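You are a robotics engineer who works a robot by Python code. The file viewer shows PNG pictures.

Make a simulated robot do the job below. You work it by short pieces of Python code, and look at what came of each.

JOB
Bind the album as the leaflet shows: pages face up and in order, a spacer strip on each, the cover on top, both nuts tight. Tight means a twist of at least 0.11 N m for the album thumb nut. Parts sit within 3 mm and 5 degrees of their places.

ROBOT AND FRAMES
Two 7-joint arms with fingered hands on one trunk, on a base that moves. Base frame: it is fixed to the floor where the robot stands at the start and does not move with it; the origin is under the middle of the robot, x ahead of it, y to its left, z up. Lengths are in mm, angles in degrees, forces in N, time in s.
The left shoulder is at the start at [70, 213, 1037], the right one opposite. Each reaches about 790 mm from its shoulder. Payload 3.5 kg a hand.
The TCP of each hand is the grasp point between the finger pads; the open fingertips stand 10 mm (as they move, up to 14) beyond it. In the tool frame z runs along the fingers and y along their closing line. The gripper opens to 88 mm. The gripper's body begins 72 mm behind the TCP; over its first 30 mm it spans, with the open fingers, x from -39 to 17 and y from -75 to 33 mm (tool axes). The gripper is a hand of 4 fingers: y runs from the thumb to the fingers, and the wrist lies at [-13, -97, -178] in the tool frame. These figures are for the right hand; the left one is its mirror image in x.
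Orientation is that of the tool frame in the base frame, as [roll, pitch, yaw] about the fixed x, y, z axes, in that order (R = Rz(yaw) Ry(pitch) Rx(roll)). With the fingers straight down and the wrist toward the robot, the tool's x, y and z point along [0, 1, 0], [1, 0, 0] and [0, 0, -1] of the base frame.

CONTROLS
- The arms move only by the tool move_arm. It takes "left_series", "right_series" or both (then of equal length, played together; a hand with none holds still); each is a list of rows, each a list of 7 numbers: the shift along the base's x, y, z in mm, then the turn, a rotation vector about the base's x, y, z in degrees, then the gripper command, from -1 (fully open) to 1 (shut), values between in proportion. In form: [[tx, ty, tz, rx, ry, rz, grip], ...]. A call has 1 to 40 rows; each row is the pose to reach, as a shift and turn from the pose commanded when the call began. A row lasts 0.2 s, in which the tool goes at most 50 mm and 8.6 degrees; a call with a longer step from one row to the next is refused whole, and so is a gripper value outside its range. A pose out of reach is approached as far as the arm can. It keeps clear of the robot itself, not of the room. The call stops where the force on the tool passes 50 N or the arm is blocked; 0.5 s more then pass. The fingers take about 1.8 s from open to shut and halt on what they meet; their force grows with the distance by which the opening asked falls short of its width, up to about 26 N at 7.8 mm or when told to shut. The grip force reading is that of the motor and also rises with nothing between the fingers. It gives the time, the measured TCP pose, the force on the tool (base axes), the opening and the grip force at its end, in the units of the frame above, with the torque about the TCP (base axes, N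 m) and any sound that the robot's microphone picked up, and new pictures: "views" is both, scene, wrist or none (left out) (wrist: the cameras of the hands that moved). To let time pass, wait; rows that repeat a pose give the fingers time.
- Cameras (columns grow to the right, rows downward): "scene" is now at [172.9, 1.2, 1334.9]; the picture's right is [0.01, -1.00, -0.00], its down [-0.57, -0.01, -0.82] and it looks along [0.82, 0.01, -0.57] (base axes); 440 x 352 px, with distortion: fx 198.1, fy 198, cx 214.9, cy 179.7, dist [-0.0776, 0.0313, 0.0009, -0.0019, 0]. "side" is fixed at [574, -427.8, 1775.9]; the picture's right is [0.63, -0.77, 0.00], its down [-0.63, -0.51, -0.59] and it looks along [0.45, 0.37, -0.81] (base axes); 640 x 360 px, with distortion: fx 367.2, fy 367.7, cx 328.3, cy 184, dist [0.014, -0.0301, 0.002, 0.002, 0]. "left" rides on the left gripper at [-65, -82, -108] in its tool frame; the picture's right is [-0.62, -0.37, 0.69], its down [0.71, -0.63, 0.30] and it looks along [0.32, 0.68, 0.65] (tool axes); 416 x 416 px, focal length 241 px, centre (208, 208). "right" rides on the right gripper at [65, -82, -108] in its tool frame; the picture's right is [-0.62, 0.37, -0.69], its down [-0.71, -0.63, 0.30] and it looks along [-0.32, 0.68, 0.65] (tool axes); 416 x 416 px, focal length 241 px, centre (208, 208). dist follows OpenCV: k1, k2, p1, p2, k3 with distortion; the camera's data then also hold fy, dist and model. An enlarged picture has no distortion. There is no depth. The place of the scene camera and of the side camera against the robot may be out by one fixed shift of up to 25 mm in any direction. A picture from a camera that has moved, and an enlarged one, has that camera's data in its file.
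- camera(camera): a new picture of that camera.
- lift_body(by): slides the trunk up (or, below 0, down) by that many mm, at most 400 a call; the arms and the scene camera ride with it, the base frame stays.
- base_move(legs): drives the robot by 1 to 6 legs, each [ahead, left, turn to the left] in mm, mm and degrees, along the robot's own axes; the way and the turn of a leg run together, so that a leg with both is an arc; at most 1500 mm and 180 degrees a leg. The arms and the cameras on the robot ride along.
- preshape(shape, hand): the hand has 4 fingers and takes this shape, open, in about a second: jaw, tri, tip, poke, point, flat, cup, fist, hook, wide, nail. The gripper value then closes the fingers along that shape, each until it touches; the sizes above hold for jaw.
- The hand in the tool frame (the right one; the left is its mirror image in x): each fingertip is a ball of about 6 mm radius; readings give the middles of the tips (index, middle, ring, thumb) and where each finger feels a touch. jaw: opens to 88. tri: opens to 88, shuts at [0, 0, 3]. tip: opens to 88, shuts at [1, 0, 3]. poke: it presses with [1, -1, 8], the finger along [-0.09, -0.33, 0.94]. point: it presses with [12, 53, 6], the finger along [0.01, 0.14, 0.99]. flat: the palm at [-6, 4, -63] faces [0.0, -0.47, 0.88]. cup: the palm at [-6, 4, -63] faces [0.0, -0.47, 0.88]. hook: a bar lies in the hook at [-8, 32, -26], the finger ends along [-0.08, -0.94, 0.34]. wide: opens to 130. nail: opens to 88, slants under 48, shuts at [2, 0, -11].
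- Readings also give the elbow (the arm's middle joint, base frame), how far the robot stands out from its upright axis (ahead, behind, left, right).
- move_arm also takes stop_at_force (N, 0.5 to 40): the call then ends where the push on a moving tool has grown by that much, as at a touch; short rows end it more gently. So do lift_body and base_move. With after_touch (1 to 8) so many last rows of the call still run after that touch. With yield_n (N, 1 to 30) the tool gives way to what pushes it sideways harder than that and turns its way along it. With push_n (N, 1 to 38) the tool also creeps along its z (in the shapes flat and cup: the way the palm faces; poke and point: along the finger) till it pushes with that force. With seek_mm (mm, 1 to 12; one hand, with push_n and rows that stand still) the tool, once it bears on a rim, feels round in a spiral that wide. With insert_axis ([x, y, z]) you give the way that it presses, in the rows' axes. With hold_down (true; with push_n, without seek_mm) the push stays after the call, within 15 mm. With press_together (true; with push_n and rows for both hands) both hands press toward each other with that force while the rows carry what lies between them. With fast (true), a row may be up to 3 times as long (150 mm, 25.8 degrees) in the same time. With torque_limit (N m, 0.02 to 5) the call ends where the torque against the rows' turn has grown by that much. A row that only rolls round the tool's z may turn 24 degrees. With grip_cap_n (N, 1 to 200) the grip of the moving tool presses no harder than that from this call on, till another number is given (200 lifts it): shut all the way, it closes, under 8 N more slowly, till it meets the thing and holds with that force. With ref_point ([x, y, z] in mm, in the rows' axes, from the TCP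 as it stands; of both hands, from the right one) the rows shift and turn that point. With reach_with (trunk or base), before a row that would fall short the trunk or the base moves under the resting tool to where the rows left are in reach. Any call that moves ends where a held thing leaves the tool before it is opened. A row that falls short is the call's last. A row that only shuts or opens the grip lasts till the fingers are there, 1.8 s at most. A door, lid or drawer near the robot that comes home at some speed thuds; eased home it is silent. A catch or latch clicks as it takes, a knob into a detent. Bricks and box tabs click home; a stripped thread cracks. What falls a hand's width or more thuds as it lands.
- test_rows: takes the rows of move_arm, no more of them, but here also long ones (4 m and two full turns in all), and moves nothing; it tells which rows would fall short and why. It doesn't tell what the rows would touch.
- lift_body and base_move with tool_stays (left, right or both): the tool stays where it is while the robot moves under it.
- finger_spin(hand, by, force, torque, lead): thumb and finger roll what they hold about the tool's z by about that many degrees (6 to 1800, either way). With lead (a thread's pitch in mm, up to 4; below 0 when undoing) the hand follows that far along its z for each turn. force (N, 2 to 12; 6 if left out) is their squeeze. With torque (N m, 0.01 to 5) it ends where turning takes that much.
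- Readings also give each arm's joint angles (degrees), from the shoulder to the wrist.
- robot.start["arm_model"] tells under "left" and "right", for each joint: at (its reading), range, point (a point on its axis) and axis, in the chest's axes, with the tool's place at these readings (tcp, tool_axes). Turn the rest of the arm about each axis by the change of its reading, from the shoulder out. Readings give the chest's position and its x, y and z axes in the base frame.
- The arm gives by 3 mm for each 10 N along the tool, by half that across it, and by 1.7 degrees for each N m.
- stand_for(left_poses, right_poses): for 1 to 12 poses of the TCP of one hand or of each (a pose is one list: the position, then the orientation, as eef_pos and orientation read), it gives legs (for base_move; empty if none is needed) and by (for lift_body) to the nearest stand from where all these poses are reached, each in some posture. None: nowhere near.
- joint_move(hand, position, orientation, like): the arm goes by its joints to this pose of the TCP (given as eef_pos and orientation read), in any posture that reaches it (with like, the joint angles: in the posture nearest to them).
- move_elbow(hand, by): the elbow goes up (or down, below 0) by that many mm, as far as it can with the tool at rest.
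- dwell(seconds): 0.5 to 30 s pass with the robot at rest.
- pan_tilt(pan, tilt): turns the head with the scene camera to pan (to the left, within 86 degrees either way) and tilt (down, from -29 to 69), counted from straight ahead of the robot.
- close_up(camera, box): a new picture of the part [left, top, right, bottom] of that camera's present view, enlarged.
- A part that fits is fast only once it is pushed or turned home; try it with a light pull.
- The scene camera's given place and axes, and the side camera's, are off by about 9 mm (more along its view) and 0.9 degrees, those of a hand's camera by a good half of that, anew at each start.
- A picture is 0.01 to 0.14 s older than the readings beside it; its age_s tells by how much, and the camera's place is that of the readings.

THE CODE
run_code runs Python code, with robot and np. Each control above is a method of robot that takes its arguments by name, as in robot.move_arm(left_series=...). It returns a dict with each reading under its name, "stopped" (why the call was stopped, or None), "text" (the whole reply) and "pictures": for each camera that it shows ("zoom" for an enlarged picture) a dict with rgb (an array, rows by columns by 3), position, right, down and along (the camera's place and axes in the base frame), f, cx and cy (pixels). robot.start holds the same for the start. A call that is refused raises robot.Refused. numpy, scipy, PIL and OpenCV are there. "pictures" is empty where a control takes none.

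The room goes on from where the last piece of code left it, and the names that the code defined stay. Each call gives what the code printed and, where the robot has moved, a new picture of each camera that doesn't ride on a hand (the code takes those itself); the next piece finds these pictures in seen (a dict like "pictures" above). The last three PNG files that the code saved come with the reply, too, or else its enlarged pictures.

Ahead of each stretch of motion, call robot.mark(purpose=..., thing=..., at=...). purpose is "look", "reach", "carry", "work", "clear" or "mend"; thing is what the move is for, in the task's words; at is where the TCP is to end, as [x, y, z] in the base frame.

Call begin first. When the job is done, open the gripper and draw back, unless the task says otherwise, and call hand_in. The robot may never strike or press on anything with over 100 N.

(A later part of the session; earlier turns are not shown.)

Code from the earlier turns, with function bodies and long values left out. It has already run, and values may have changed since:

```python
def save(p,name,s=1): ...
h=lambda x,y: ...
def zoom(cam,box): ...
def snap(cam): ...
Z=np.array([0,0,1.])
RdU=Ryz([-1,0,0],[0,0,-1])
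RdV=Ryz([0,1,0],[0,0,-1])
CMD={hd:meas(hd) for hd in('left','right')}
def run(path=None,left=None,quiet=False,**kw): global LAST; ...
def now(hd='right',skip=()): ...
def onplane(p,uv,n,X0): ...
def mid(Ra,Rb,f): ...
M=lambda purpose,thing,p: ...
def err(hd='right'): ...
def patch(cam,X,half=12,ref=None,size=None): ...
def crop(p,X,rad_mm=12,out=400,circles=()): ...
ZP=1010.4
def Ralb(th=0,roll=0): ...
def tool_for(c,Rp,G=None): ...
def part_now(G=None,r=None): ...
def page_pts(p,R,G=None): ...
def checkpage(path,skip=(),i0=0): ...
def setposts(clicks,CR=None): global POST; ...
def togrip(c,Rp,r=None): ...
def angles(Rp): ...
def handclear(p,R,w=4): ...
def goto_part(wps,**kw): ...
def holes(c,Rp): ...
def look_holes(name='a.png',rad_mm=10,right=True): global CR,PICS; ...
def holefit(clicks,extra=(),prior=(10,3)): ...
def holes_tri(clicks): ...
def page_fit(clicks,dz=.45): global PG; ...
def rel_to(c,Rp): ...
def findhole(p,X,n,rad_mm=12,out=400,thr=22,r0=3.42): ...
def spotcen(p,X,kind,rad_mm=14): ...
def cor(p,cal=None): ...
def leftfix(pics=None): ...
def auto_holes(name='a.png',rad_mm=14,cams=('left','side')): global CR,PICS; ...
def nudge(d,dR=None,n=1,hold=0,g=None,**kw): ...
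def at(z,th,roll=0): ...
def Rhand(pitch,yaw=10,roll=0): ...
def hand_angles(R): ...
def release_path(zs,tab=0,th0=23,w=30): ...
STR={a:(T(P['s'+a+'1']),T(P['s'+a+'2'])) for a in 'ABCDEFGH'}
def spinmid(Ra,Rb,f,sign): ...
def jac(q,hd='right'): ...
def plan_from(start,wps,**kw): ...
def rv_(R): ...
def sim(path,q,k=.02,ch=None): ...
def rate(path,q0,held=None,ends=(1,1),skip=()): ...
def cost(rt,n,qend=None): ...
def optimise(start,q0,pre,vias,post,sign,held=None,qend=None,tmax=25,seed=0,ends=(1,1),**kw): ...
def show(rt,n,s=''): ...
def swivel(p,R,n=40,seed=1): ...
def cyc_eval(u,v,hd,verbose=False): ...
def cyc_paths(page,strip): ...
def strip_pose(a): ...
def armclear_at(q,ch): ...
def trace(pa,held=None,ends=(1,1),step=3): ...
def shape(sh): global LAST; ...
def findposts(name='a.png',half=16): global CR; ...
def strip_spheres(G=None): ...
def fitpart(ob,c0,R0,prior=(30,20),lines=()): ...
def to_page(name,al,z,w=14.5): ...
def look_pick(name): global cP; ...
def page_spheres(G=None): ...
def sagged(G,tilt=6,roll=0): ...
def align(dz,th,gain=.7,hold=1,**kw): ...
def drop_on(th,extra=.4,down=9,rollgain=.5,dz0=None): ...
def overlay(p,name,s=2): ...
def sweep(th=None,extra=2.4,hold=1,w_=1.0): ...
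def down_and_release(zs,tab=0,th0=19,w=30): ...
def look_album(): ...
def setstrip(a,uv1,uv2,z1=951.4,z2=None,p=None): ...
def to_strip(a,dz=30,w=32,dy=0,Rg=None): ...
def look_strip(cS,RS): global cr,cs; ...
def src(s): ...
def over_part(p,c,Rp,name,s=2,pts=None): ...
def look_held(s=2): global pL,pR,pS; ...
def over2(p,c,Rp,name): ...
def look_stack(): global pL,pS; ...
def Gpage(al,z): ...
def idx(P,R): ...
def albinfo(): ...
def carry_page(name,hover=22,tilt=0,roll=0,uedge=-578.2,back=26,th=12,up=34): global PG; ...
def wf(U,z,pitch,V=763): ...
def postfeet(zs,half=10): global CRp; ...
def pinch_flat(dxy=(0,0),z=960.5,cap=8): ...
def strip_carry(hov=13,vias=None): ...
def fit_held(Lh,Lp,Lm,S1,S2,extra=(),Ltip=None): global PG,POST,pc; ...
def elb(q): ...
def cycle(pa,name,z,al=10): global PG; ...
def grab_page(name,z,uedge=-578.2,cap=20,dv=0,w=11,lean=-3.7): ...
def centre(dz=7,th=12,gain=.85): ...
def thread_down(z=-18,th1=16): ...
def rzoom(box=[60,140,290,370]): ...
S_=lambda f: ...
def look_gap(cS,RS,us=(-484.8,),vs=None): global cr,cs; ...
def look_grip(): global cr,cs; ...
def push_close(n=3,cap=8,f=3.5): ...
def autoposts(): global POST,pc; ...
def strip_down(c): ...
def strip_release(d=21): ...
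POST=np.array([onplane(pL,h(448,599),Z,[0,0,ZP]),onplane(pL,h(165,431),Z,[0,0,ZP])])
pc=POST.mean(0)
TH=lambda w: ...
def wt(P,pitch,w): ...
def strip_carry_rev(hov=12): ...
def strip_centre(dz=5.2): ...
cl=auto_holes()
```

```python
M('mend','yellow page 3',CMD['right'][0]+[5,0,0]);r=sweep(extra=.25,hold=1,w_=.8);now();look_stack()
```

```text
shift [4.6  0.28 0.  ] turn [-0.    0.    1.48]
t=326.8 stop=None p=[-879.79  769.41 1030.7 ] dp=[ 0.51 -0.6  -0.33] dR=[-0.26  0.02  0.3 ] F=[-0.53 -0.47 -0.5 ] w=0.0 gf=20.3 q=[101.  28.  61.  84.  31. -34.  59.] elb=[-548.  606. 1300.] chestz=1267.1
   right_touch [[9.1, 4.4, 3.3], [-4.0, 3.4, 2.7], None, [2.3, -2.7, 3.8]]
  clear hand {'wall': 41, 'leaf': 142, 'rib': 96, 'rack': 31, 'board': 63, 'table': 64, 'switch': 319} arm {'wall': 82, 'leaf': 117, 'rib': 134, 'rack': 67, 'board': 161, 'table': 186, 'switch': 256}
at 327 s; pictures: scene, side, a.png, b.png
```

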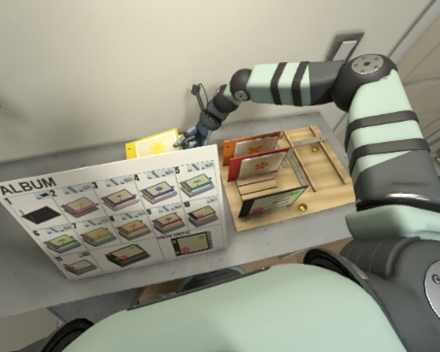

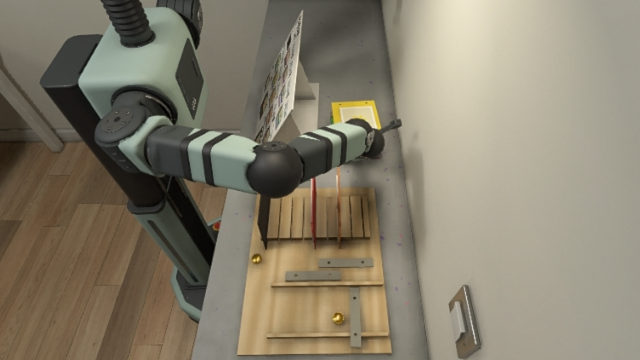

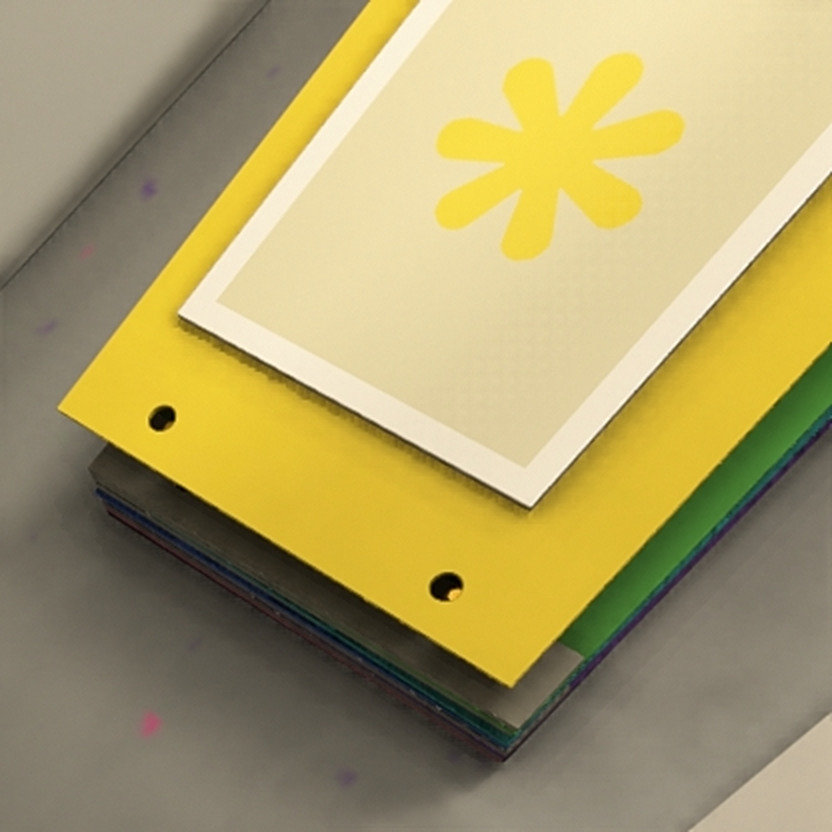

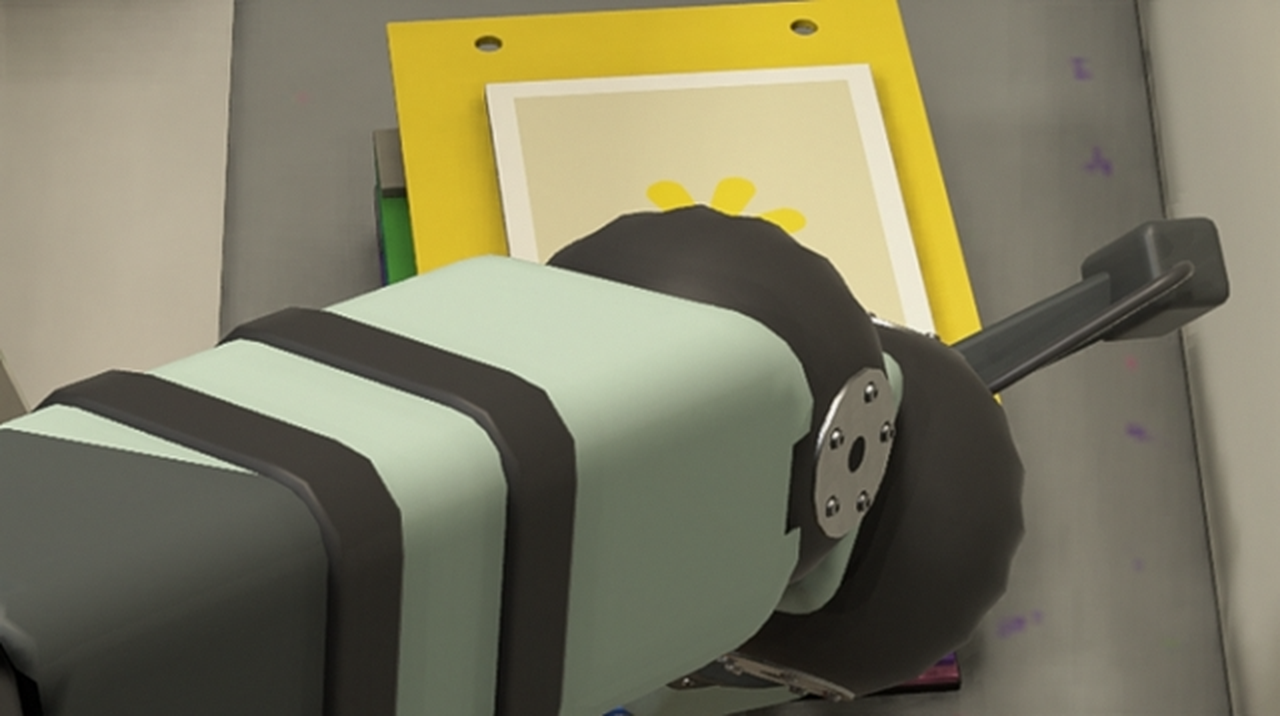

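```python
cl=auto_holes();c,Rp=page_fit(cl)
```

```text
scores [27.7, 27.2, 8.1, 8.2]
 d=80.3 roll -0.0 tilt 6.2 yaw -0.5 holes-posts [[-0.7, 2.0, 3.9], [-0.0, 2.2, 3.9]] moved in grip [-0.   2.5 -0.2] tcp in page [146.2 -12.3   0.5]
at 327 s; pictures: a.png
```

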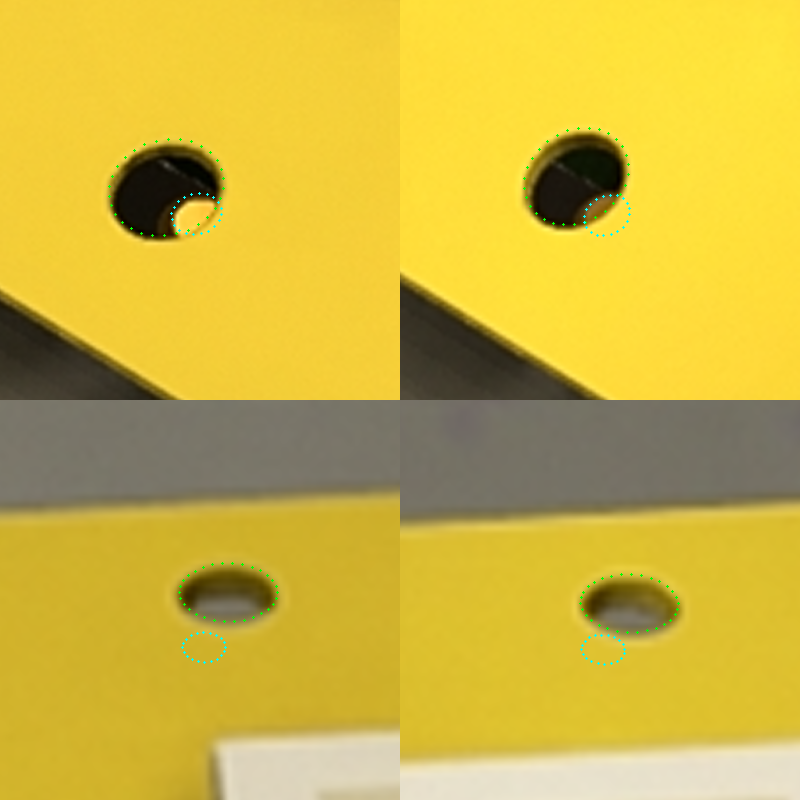

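```python
r=sweep(extra=.8,hold=1,w_=.7);now();look_stack()
```

```text
shift [ 0.08 -0.77  0.  ] turn [ 0.  -0.   1.3]
t=327.6 stop=None p=[-878.62  767.23 1030.5 ] dp=[ 1.6  -2.   -0.53] dR=[-0.33 -0.11  0.29] F=[-0.79  0.15 -0.6 ] w=0.1 gf=20.2 q=[101.  27.  61.  84.  31. -36.  58.] elb=[-547.  602. 1306.] chestz=1267.1
   right_touch [[9.0, 4.0, 2.6], [-5.1, 2.9, 2.8], None, [1.8, -3.1, 1.7]]
  clear hand {'wall': 40, 'leaf': 145, 'rib': 95, 'rack': 32, 'board': 62, 'table': 63, 'switch': 319} arm {'wall': 80, 'leaf': 118, 'rib': 135, 'rack': 68, 'board': 160, 'table': 185, 'switch': 257}
at 328 s; pictures: scene, side, a.png, b.png
```

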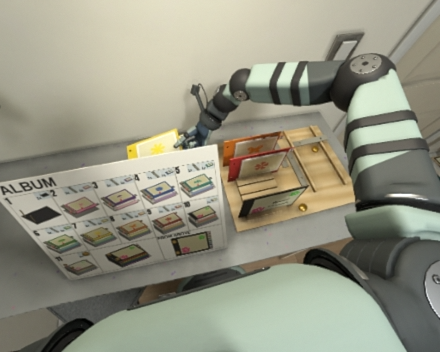

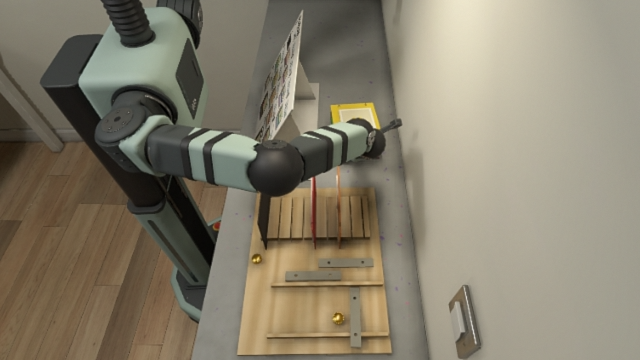

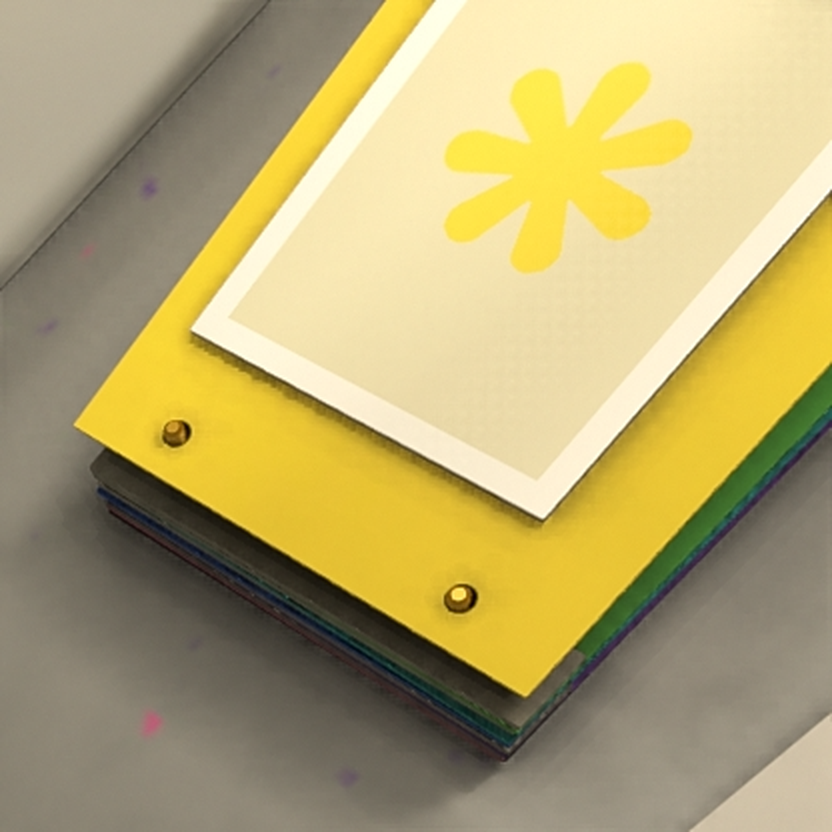

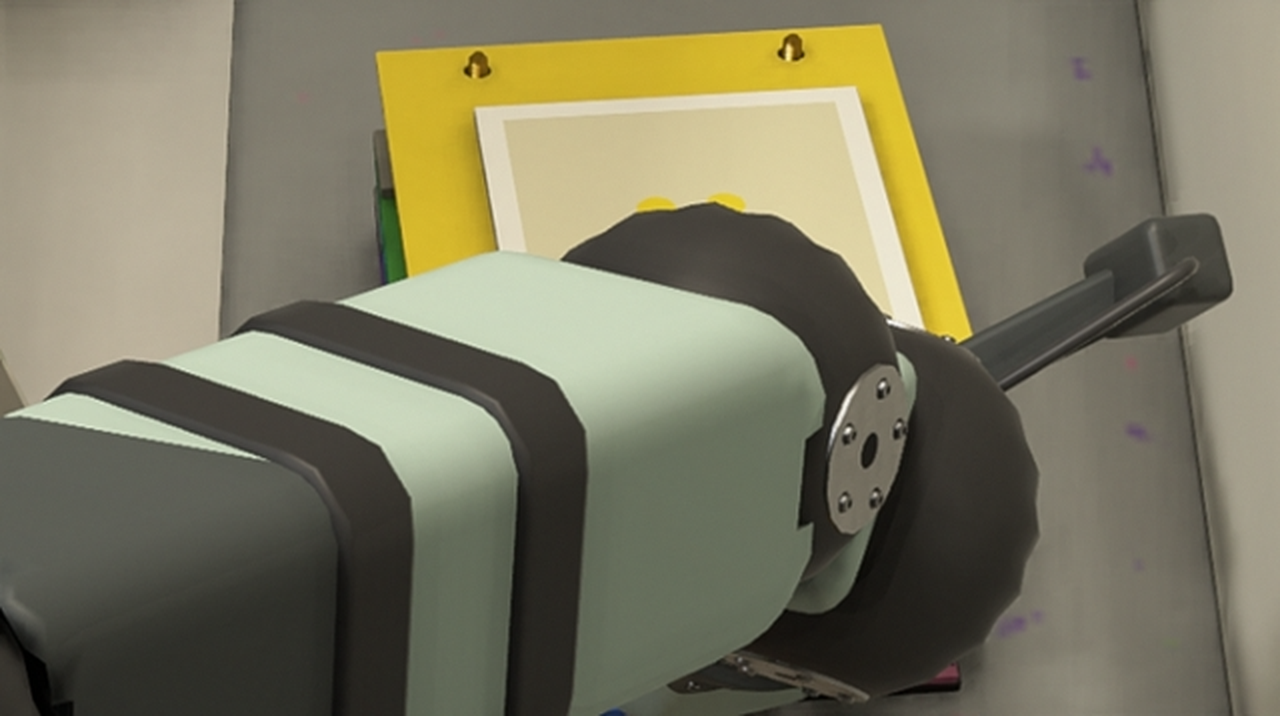

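```python
M('carry','yellow page 3',[-881,769,1005])
PG=togrip(pc+[0.3,-.3,-5],Ralb(9.5));print(-PG[1].T@PG[0])
pa=[at(ZP-9,9.7)+(1.,),at(ZP-15,10.2)+(1.,),at(ZP-22,11)+(1.,)];print([round(handclear(p+err(),R)['rack']) for p,R,g in pa]);r=run(pa);now();look_stack()
```

```text
[147.8  -13.37   0.72]
[29, 28, 27]
t=328.6 stop=None p=[-879.29  768.45 1016.2 ] dp=[ 2.24 -1.06 -1.64] dR=[ 0.08 -0.23  0.2 ] F=[-1.1  -0.38  0.1 ] w=0.5 gf=20.1 q=[100.  26.  60.  83.  31. -34.  58.] elb=[-554.  608. 1300.] chestz=1267.2
   right_touch [[9.6, 4.6, 3.1], [-5.5, 3.0, 2.6], None, [1.1, -2.6, 2.4]]
  clear hand {'wall': 41, 'leaf': 144, 'rib': 93, 'rack': 28, 'board': 53, 'table': 51, 'switch': 323} arm {'wall': 81, 'leaf': 115, 'rib': 130, 'rack': 61, 'board': 152, 'table': 177, 'switch': 259}
at 329 s; pictures: scene, side, a.png, b.png
```

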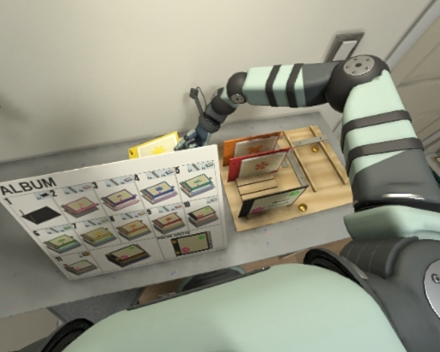

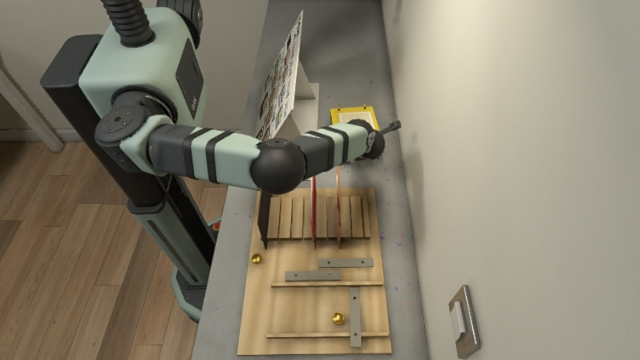

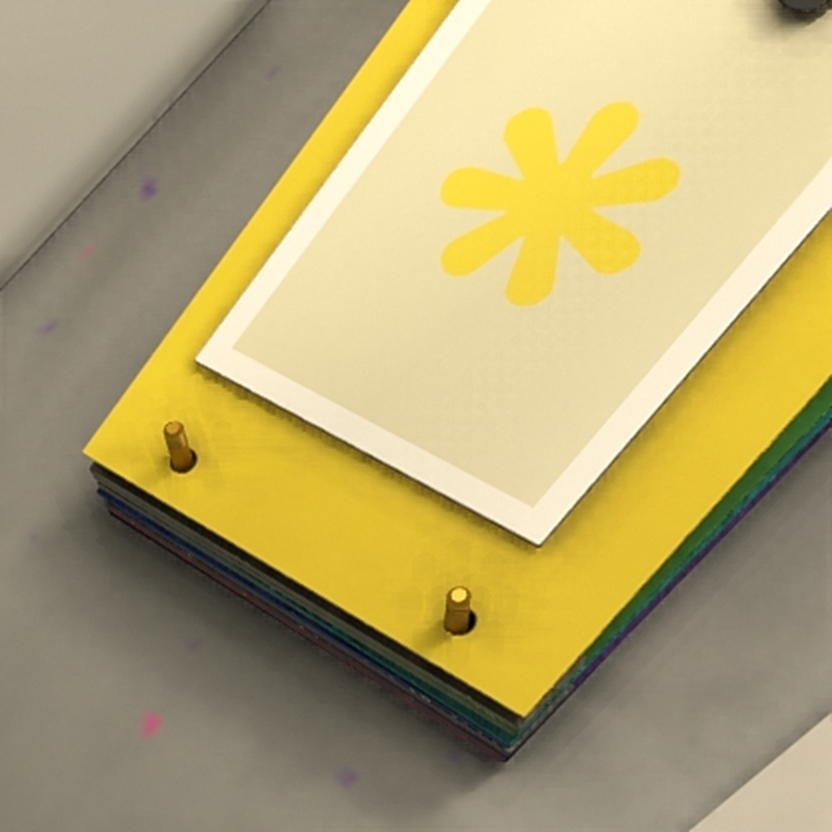

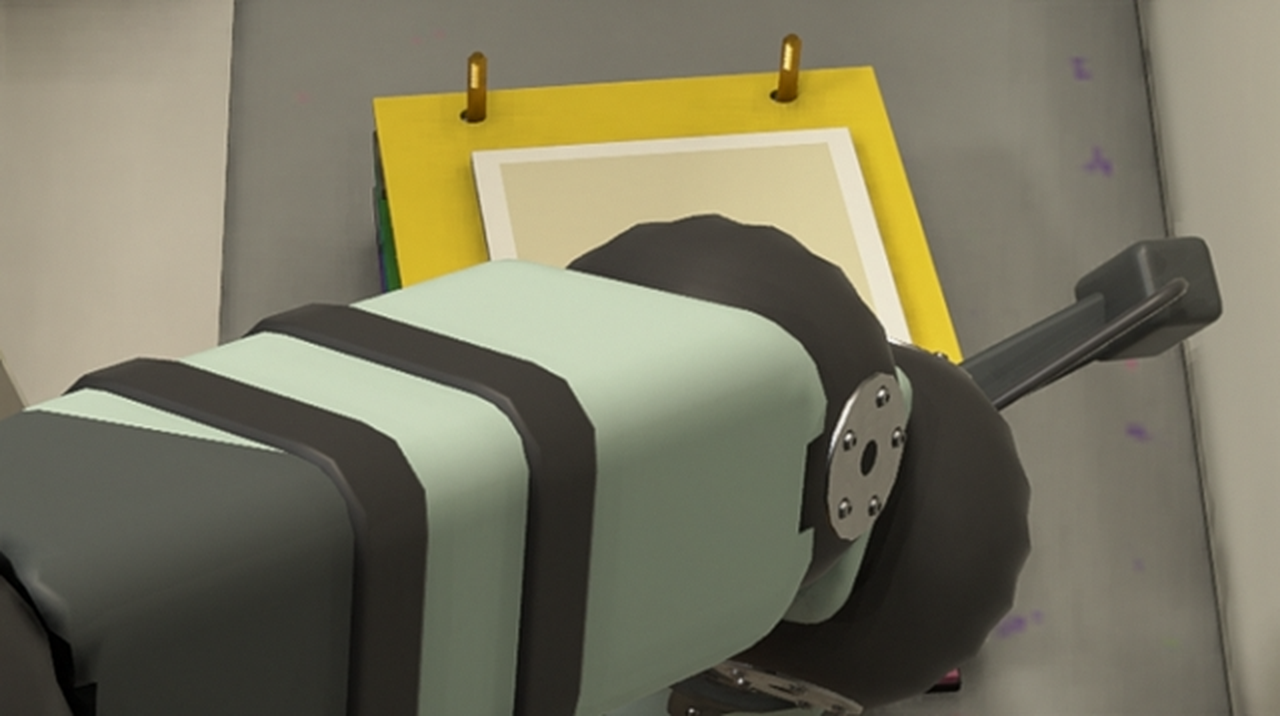

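```python
p1,p2=down_and_release(972.3,tab=0,th0=13)
```

```text
hand 16.492913921838316 9.63659204244056 2.2472766116770995
F0 [146.45 -11.99 991.25]
 12 rows; margin 32.0 err 0 step 3 {'wall': 40, 'leaf': 76, 'rib': 90, 'rack': 30, 'board': 54, 'table': 41, 'switch': 263} end q [115.   9.  53.  82.  51. -33.  65.]
  test: every row is in reach
[30, 30, 33, 40, 47, 54, 51, 43, 44, 44, 45, 46]
at 329 s; pictures: scene, side
```

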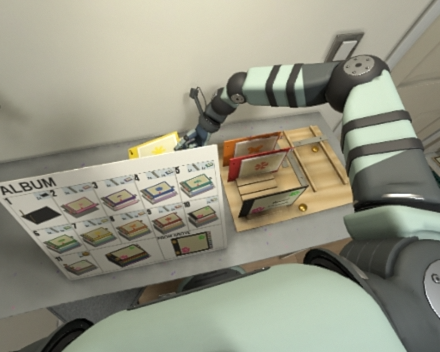

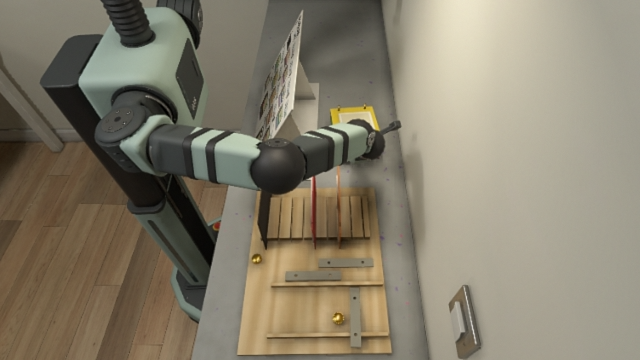

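```python
r=run(p1);M('clear','yellow page 3',p2[-1][0]);r=run(p2);now();look_stack();autoposts();albinfo()
```

```text
t=330.4 stop=None p=[-881.81  766.4  1012.3 ] dp=[ 1.44 -2.09 -1.55] dR=[-0.25 -0.06  0.17] F=[ 0.04 -0.42  0.  ] w=31.7 gf=0.1 q=[100.  24.  59.  82.  32. -34.  58.] elb=[-563.  609. 1301.] chestz=1267.1
t=332.8 stop=None p=[-863.63  766.22 1035.1 ] dp=[ 1.42 -2.84 -1.03] dR=[-0.32  0.03 -0.09] F=[-0.07  0.85 -0.7 ] w=31.2 gf=0.0 q=[115.  10.  53.  83.  51. -33.  66.] elb=[-635.  606. 1377.] chestz=1267.1
  clear hand {'wall': 56, 'leaf': 113, 'rib': 96, 'rack': 44, 'board': 82, 'table': 74, 'switch': 395} arm {'wall': 99, 'leaf': 84, 'rib': 133, 'rack': 127, 'board': 227, 'table': 249, 'switch': 333}
 posts moved [[-5.6, -6.2, 0.0], [-0.2, -0.6, 0.0]] d 85.6
 NOT TAKEN
yaw 4.2 shift [-35.24   0.82] 35.2 [[-1022.25   730.34  1010.4 ]
 [-1028.07   810.25  1010.4 ]]
at 333 s; pictures: scene, side, a.png, b.png, posts.png
```

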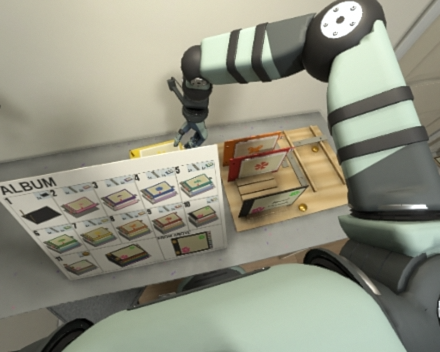

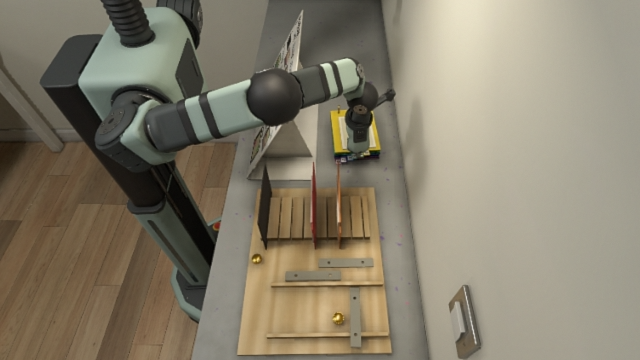

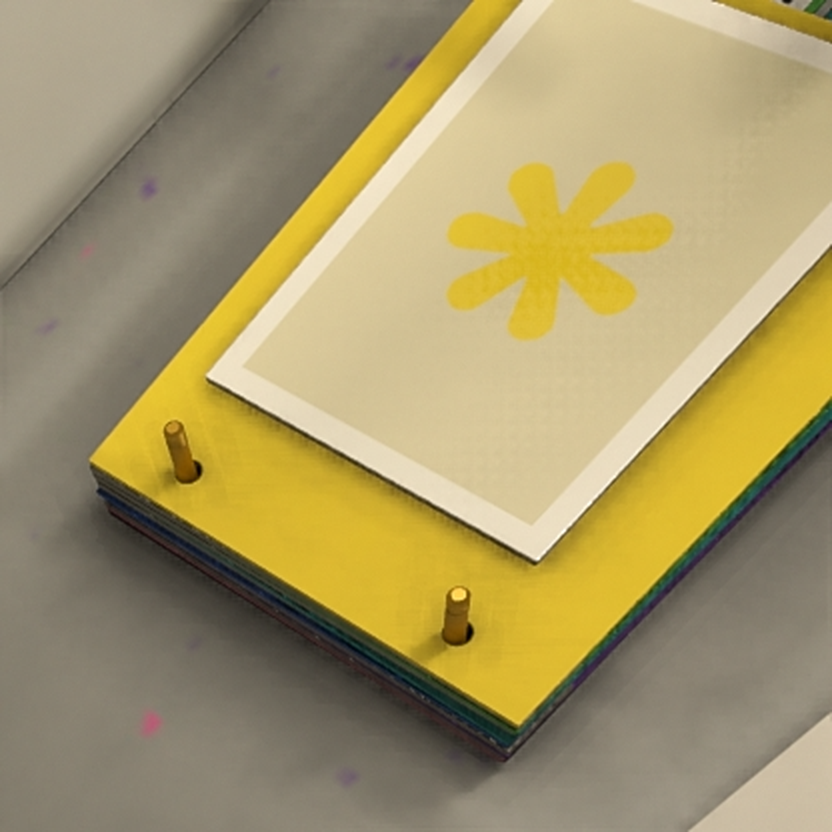

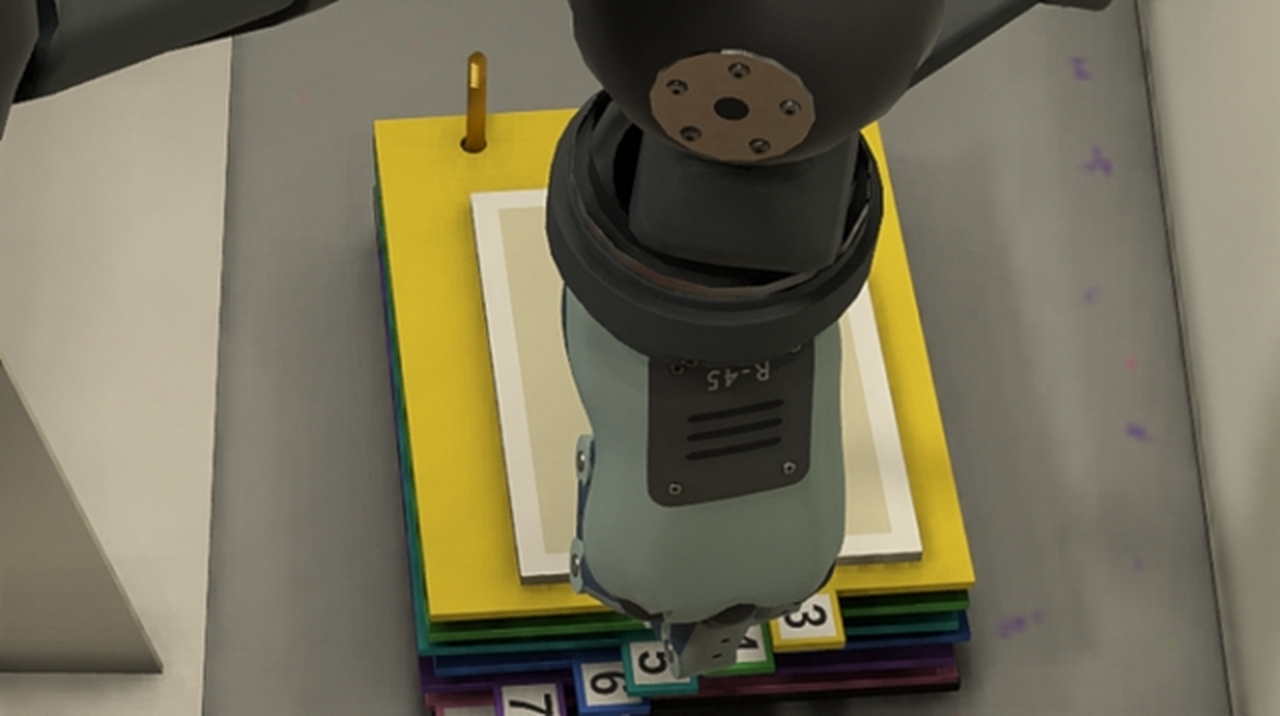

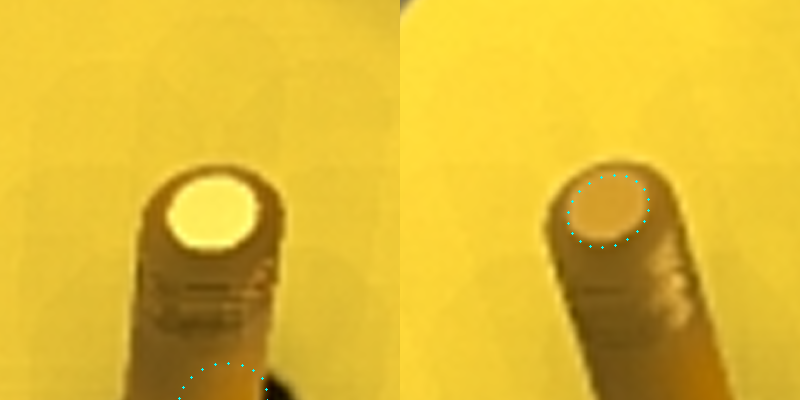

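```python
p=patch('left',POST.mean(0));p['fix']=leftfix();o=[]
for X,uv in zip(POST,[(213,211),(208,210)]):
    im,back=crop(p,X,8,400);o.append(onplane(*back(*uv),Z,[0,0,ZP]))
o=np.array(o);print(o-POST,np.linalg.norm(o[1]-o[0]));POST=o;pc=POST.mean(0);albinfo()
cB=zoom('side',[225,250,405,358]);save(cB,'a.png',2)
print(STR);print(RdU.round(2),RdV.round(2))
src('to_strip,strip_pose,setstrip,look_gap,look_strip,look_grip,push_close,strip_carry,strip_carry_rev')
```

```text
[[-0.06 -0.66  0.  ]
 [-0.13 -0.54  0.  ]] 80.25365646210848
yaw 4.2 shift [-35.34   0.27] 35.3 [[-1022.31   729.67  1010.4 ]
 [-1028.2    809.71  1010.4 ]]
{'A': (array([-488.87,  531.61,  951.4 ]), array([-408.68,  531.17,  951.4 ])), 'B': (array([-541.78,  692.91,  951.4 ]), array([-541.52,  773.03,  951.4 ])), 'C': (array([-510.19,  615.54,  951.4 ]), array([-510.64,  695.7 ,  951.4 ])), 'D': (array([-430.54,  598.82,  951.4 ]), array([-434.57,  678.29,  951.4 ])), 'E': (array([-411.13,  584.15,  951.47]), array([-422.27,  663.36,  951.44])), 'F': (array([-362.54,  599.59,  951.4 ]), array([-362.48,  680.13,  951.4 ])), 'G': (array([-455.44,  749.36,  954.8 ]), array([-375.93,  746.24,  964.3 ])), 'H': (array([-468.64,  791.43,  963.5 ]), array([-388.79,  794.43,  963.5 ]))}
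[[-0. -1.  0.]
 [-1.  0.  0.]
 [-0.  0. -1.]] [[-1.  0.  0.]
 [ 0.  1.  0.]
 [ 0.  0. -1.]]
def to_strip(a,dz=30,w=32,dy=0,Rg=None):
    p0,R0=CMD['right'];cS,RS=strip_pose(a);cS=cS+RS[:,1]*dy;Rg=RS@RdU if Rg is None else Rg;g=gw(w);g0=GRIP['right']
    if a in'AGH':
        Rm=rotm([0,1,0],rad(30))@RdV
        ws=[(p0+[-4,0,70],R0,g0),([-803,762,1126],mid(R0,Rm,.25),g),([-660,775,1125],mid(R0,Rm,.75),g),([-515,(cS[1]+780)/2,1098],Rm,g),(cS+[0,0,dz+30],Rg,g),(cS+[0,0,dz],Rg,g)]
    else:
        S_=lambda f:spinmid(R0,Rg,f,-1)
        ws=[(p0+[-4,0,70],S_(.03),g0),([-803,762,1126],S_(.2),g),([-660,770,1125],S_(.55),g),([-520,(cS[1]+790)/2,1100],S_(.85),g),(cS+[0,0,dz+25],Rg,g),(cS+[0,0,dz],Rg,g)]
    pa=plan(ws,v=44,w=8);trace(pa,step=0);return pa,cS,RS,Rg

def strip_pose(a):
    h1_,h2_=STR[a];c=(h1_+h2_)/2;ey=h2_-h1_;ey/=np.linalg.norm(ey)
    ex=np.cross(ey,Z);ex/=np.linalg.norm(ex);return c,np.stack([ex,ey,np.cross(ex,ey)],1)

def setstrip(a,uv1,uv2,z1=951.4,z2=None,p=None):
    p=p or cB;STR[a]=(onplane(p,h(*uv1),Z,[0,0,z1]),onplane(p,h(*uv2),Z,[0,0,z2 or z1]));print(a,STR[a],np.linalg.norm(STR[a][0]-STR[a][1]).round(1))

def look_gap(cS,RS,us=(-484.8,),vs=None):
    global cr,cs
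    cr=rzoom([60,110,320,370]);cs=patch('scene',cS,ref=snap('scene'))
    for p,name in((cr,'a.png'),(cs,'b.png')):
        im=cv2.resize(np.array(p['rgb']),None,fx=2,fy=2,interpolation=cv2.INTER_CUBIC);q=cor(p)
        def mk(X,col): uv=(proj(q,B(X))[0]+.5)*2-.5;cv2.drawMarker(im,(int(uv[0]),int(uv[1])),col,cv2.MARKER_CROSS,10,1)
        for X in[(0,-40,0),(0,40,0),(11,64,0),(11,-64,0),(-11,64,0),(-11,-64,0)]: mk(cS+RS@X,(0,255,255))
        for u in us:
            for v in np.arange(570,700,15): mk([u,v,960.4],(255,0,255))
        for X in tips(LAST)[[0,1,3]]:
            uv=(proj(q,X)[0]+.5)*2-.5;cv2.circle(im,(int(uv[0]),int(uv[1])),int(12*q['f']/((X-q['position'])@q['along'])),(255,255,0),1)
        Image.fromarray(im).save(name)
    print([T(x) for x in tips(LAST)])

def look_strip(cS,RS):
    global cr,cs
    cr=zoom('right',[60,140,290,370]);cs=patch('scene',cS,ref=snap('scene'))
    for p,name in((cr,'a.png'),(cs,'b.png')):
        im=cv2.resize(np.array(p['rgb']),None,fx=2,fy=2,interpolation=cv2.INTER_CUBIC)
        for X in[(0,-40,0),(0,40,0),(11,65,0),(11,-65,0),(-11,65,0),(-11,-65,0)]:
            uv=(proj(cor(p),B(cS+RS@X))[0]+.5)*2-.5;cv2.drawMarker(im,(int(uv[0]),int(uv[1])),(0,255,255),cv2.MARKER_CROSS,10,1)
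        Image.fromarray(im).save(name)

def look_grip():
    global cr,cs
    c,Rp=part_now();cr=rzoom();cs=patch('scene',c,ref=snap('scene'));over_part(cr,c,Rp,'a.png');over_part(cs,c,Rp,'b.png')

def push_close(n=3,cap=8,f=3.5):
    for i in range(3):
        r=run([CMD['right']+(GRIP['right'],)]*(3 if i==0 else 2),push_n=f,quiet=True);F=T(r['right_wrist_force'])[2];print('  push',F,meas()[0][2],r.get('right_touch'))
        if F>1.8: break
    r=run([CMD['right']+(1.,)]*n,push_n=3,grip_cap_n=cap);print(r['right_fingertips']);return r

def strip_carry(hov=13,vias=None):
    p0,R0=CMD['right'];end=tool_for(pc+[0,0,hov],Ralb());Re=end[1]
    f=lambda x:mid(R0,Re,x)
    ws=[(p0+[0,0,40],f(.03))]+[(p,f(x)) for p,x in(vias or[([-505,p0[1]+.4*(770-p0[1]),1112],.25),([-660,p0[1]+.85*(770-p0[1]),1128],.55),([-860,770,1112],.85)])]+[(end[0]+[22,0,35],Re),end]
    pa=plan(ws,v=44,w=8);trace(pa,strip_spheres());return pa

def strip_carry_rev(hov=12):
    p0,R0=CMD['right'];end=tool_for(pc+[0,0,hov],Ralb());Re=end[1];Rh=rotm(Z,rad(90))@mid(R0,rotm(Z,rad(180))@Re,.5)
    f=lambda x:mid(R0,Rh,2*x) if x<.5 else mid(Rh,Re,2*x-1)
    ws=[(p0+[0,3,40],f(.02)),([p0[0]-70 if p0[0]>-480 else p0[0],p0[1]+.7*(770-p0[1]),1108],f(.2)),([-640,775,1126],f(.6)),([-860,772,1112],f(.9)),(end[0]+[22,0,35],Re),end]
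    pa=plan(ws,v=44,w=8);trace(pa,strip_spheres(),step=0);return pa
at 333 s; pictures: a.png
```

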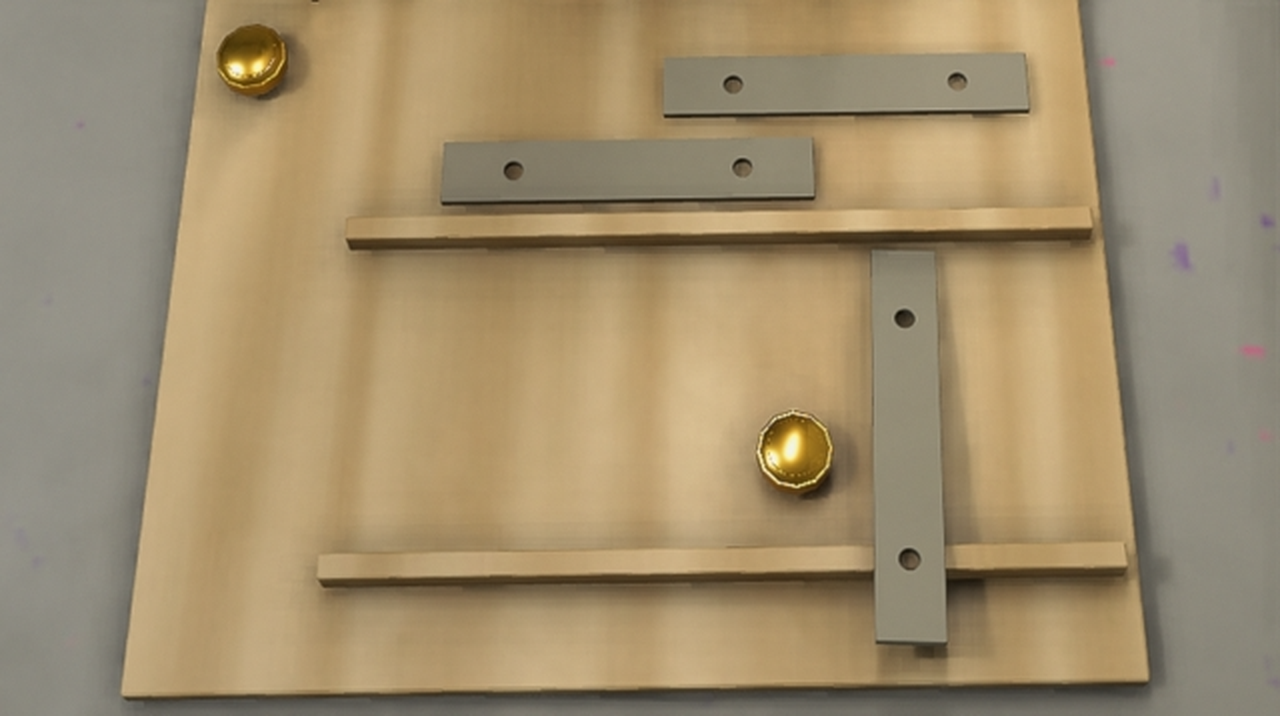

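```python
print(onplane(cB,h(795,450),Z,[0,0,958]),onplane(cB,h(757,450),Z,[0,0,958]),onplane(cB,h(833,450),Z,[0,0,958]),onplane(cB,h(252,60),Z,[0,0,958]))
setstrip('G',(904.5,318),(909.5,559),954.8,964.3);setstrip('B',(733,84.5),(957.5,81.5));setstrip('C',(513.5,171),(742.5,167.5))
pn=patch('side',[-415,730,955]);save(pn,'a.png',2);ps=patch('scene',[-415,730,955],ref=snap('scene'));save(ps,'b.png',2)
```

```text
[-411.6   711.53  958.  ] [-411.75  699.2   958.  ] [-411.46  723.85  958.  ] [-550.23  521.15  958.  ]
G (array([-455.44,  749.53,  954.8 ]), array([-375.93,  746.39,  964.3 ])) 80.1
B (array([-541.59,  692.91,  951.4 ]), array([-541.71,  773.23,  951.4 ])) 80.3
C (array([-510.18,  615.71,  951.4 ]), array([-510.45,  695.87,  951.4 ])) 80.2
at 333 s; pictures: a.png, b.png
```

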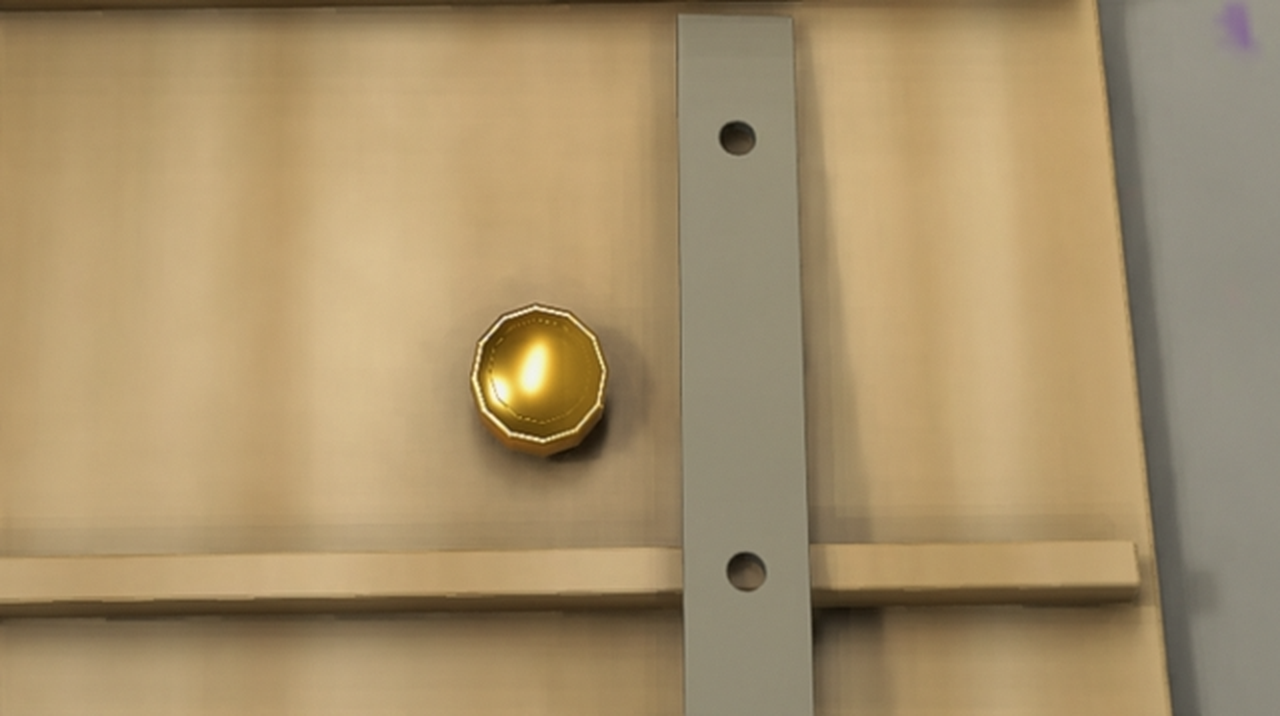

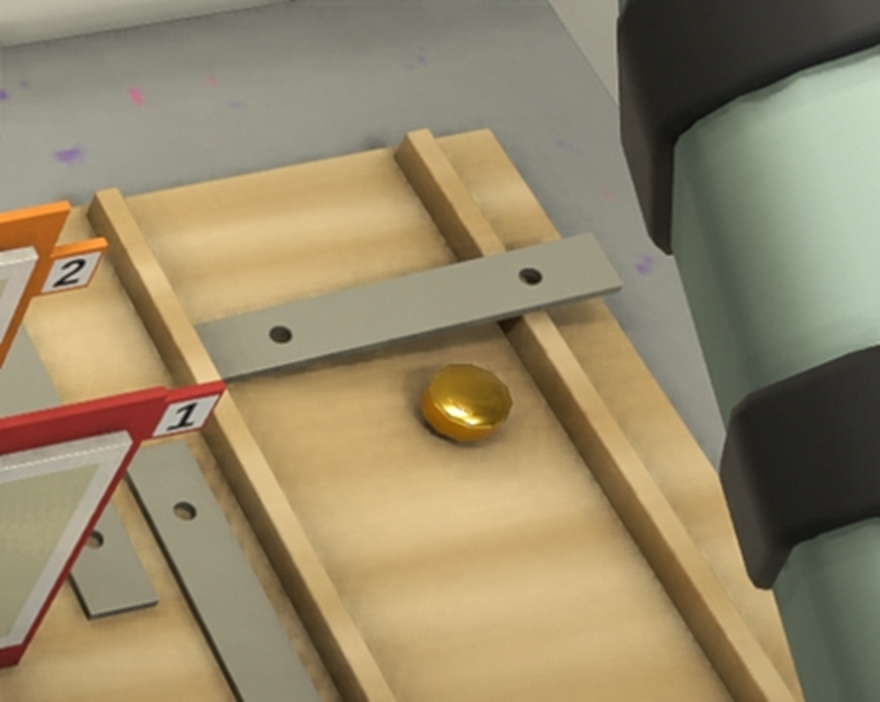

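```python
pa,cS,RS,Rg=to_strip('G',dz=22,w=29,dy=-13.5);print(cS,Rg.round(2))
```

```text
20 rows; margin 11.0 err 0 step 15 {'wall': 54, 'leaf': 104, 'rib': 115, 'rack': 37, 'board': 23, 'table': 48, 'switch': 99} end q [141.  70.  12. 105.  29.  16. -64.]
  test: every row is in reach
[-429.08  748.49  957.95] [[-0.99  0.04  0.12]
 [ 0.04  1.   -0.  ]
 [-0.12  0.   -0.99]]
at 333 s; pictures: scene, side
```

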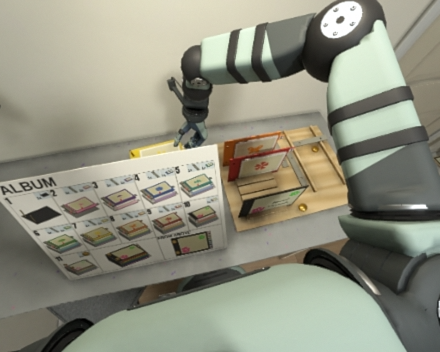

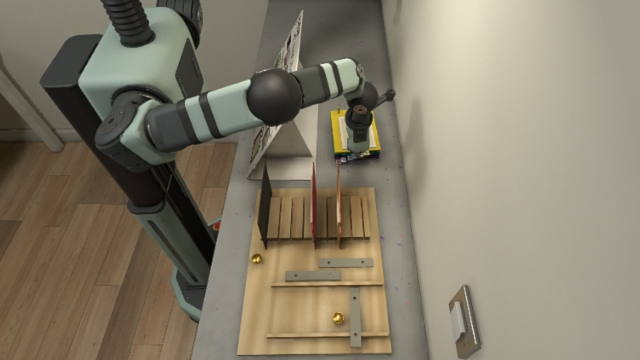

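```python
M('reach','spacer strip',cS+[0,0,1]);r=run(pa);now();c0,_=strip_pose('G');look_gap(c0,RS,us=())
```

```text
t=337.9 stop=None p=[-428.48  749.01  979.  ] dp=[ 0.6   0.53 -0.95] dR=[0.1  0.   0.07] F=[-0.53 -0.47  0.6 ] w=30.5 gf=0.0 q=[140.  71.  13. 106.  30.  17. -64.] elb=[-380.  424. 1327.] chestz=1267.4
  clear hand {'wall': 115, 'leaf': 273, 'rib': 264, 'rack': 32, 'board': 8, 'table': 33, 'switch': 140} arm {'wall': 210, 'leaf': 248, 'rib': 243, 'rack': 103, 'board': 153, 'table': 178, 'switch': 197}
[array([-434.39,  768.96,  975.02]), array([-420.74,  769.94,  977.45]), array([-413.55,  742.55, 1028.33]), array([-429.64,  726.95,  976.61])]
at 338 s; pictures: scene, side, a.png, b.png
```

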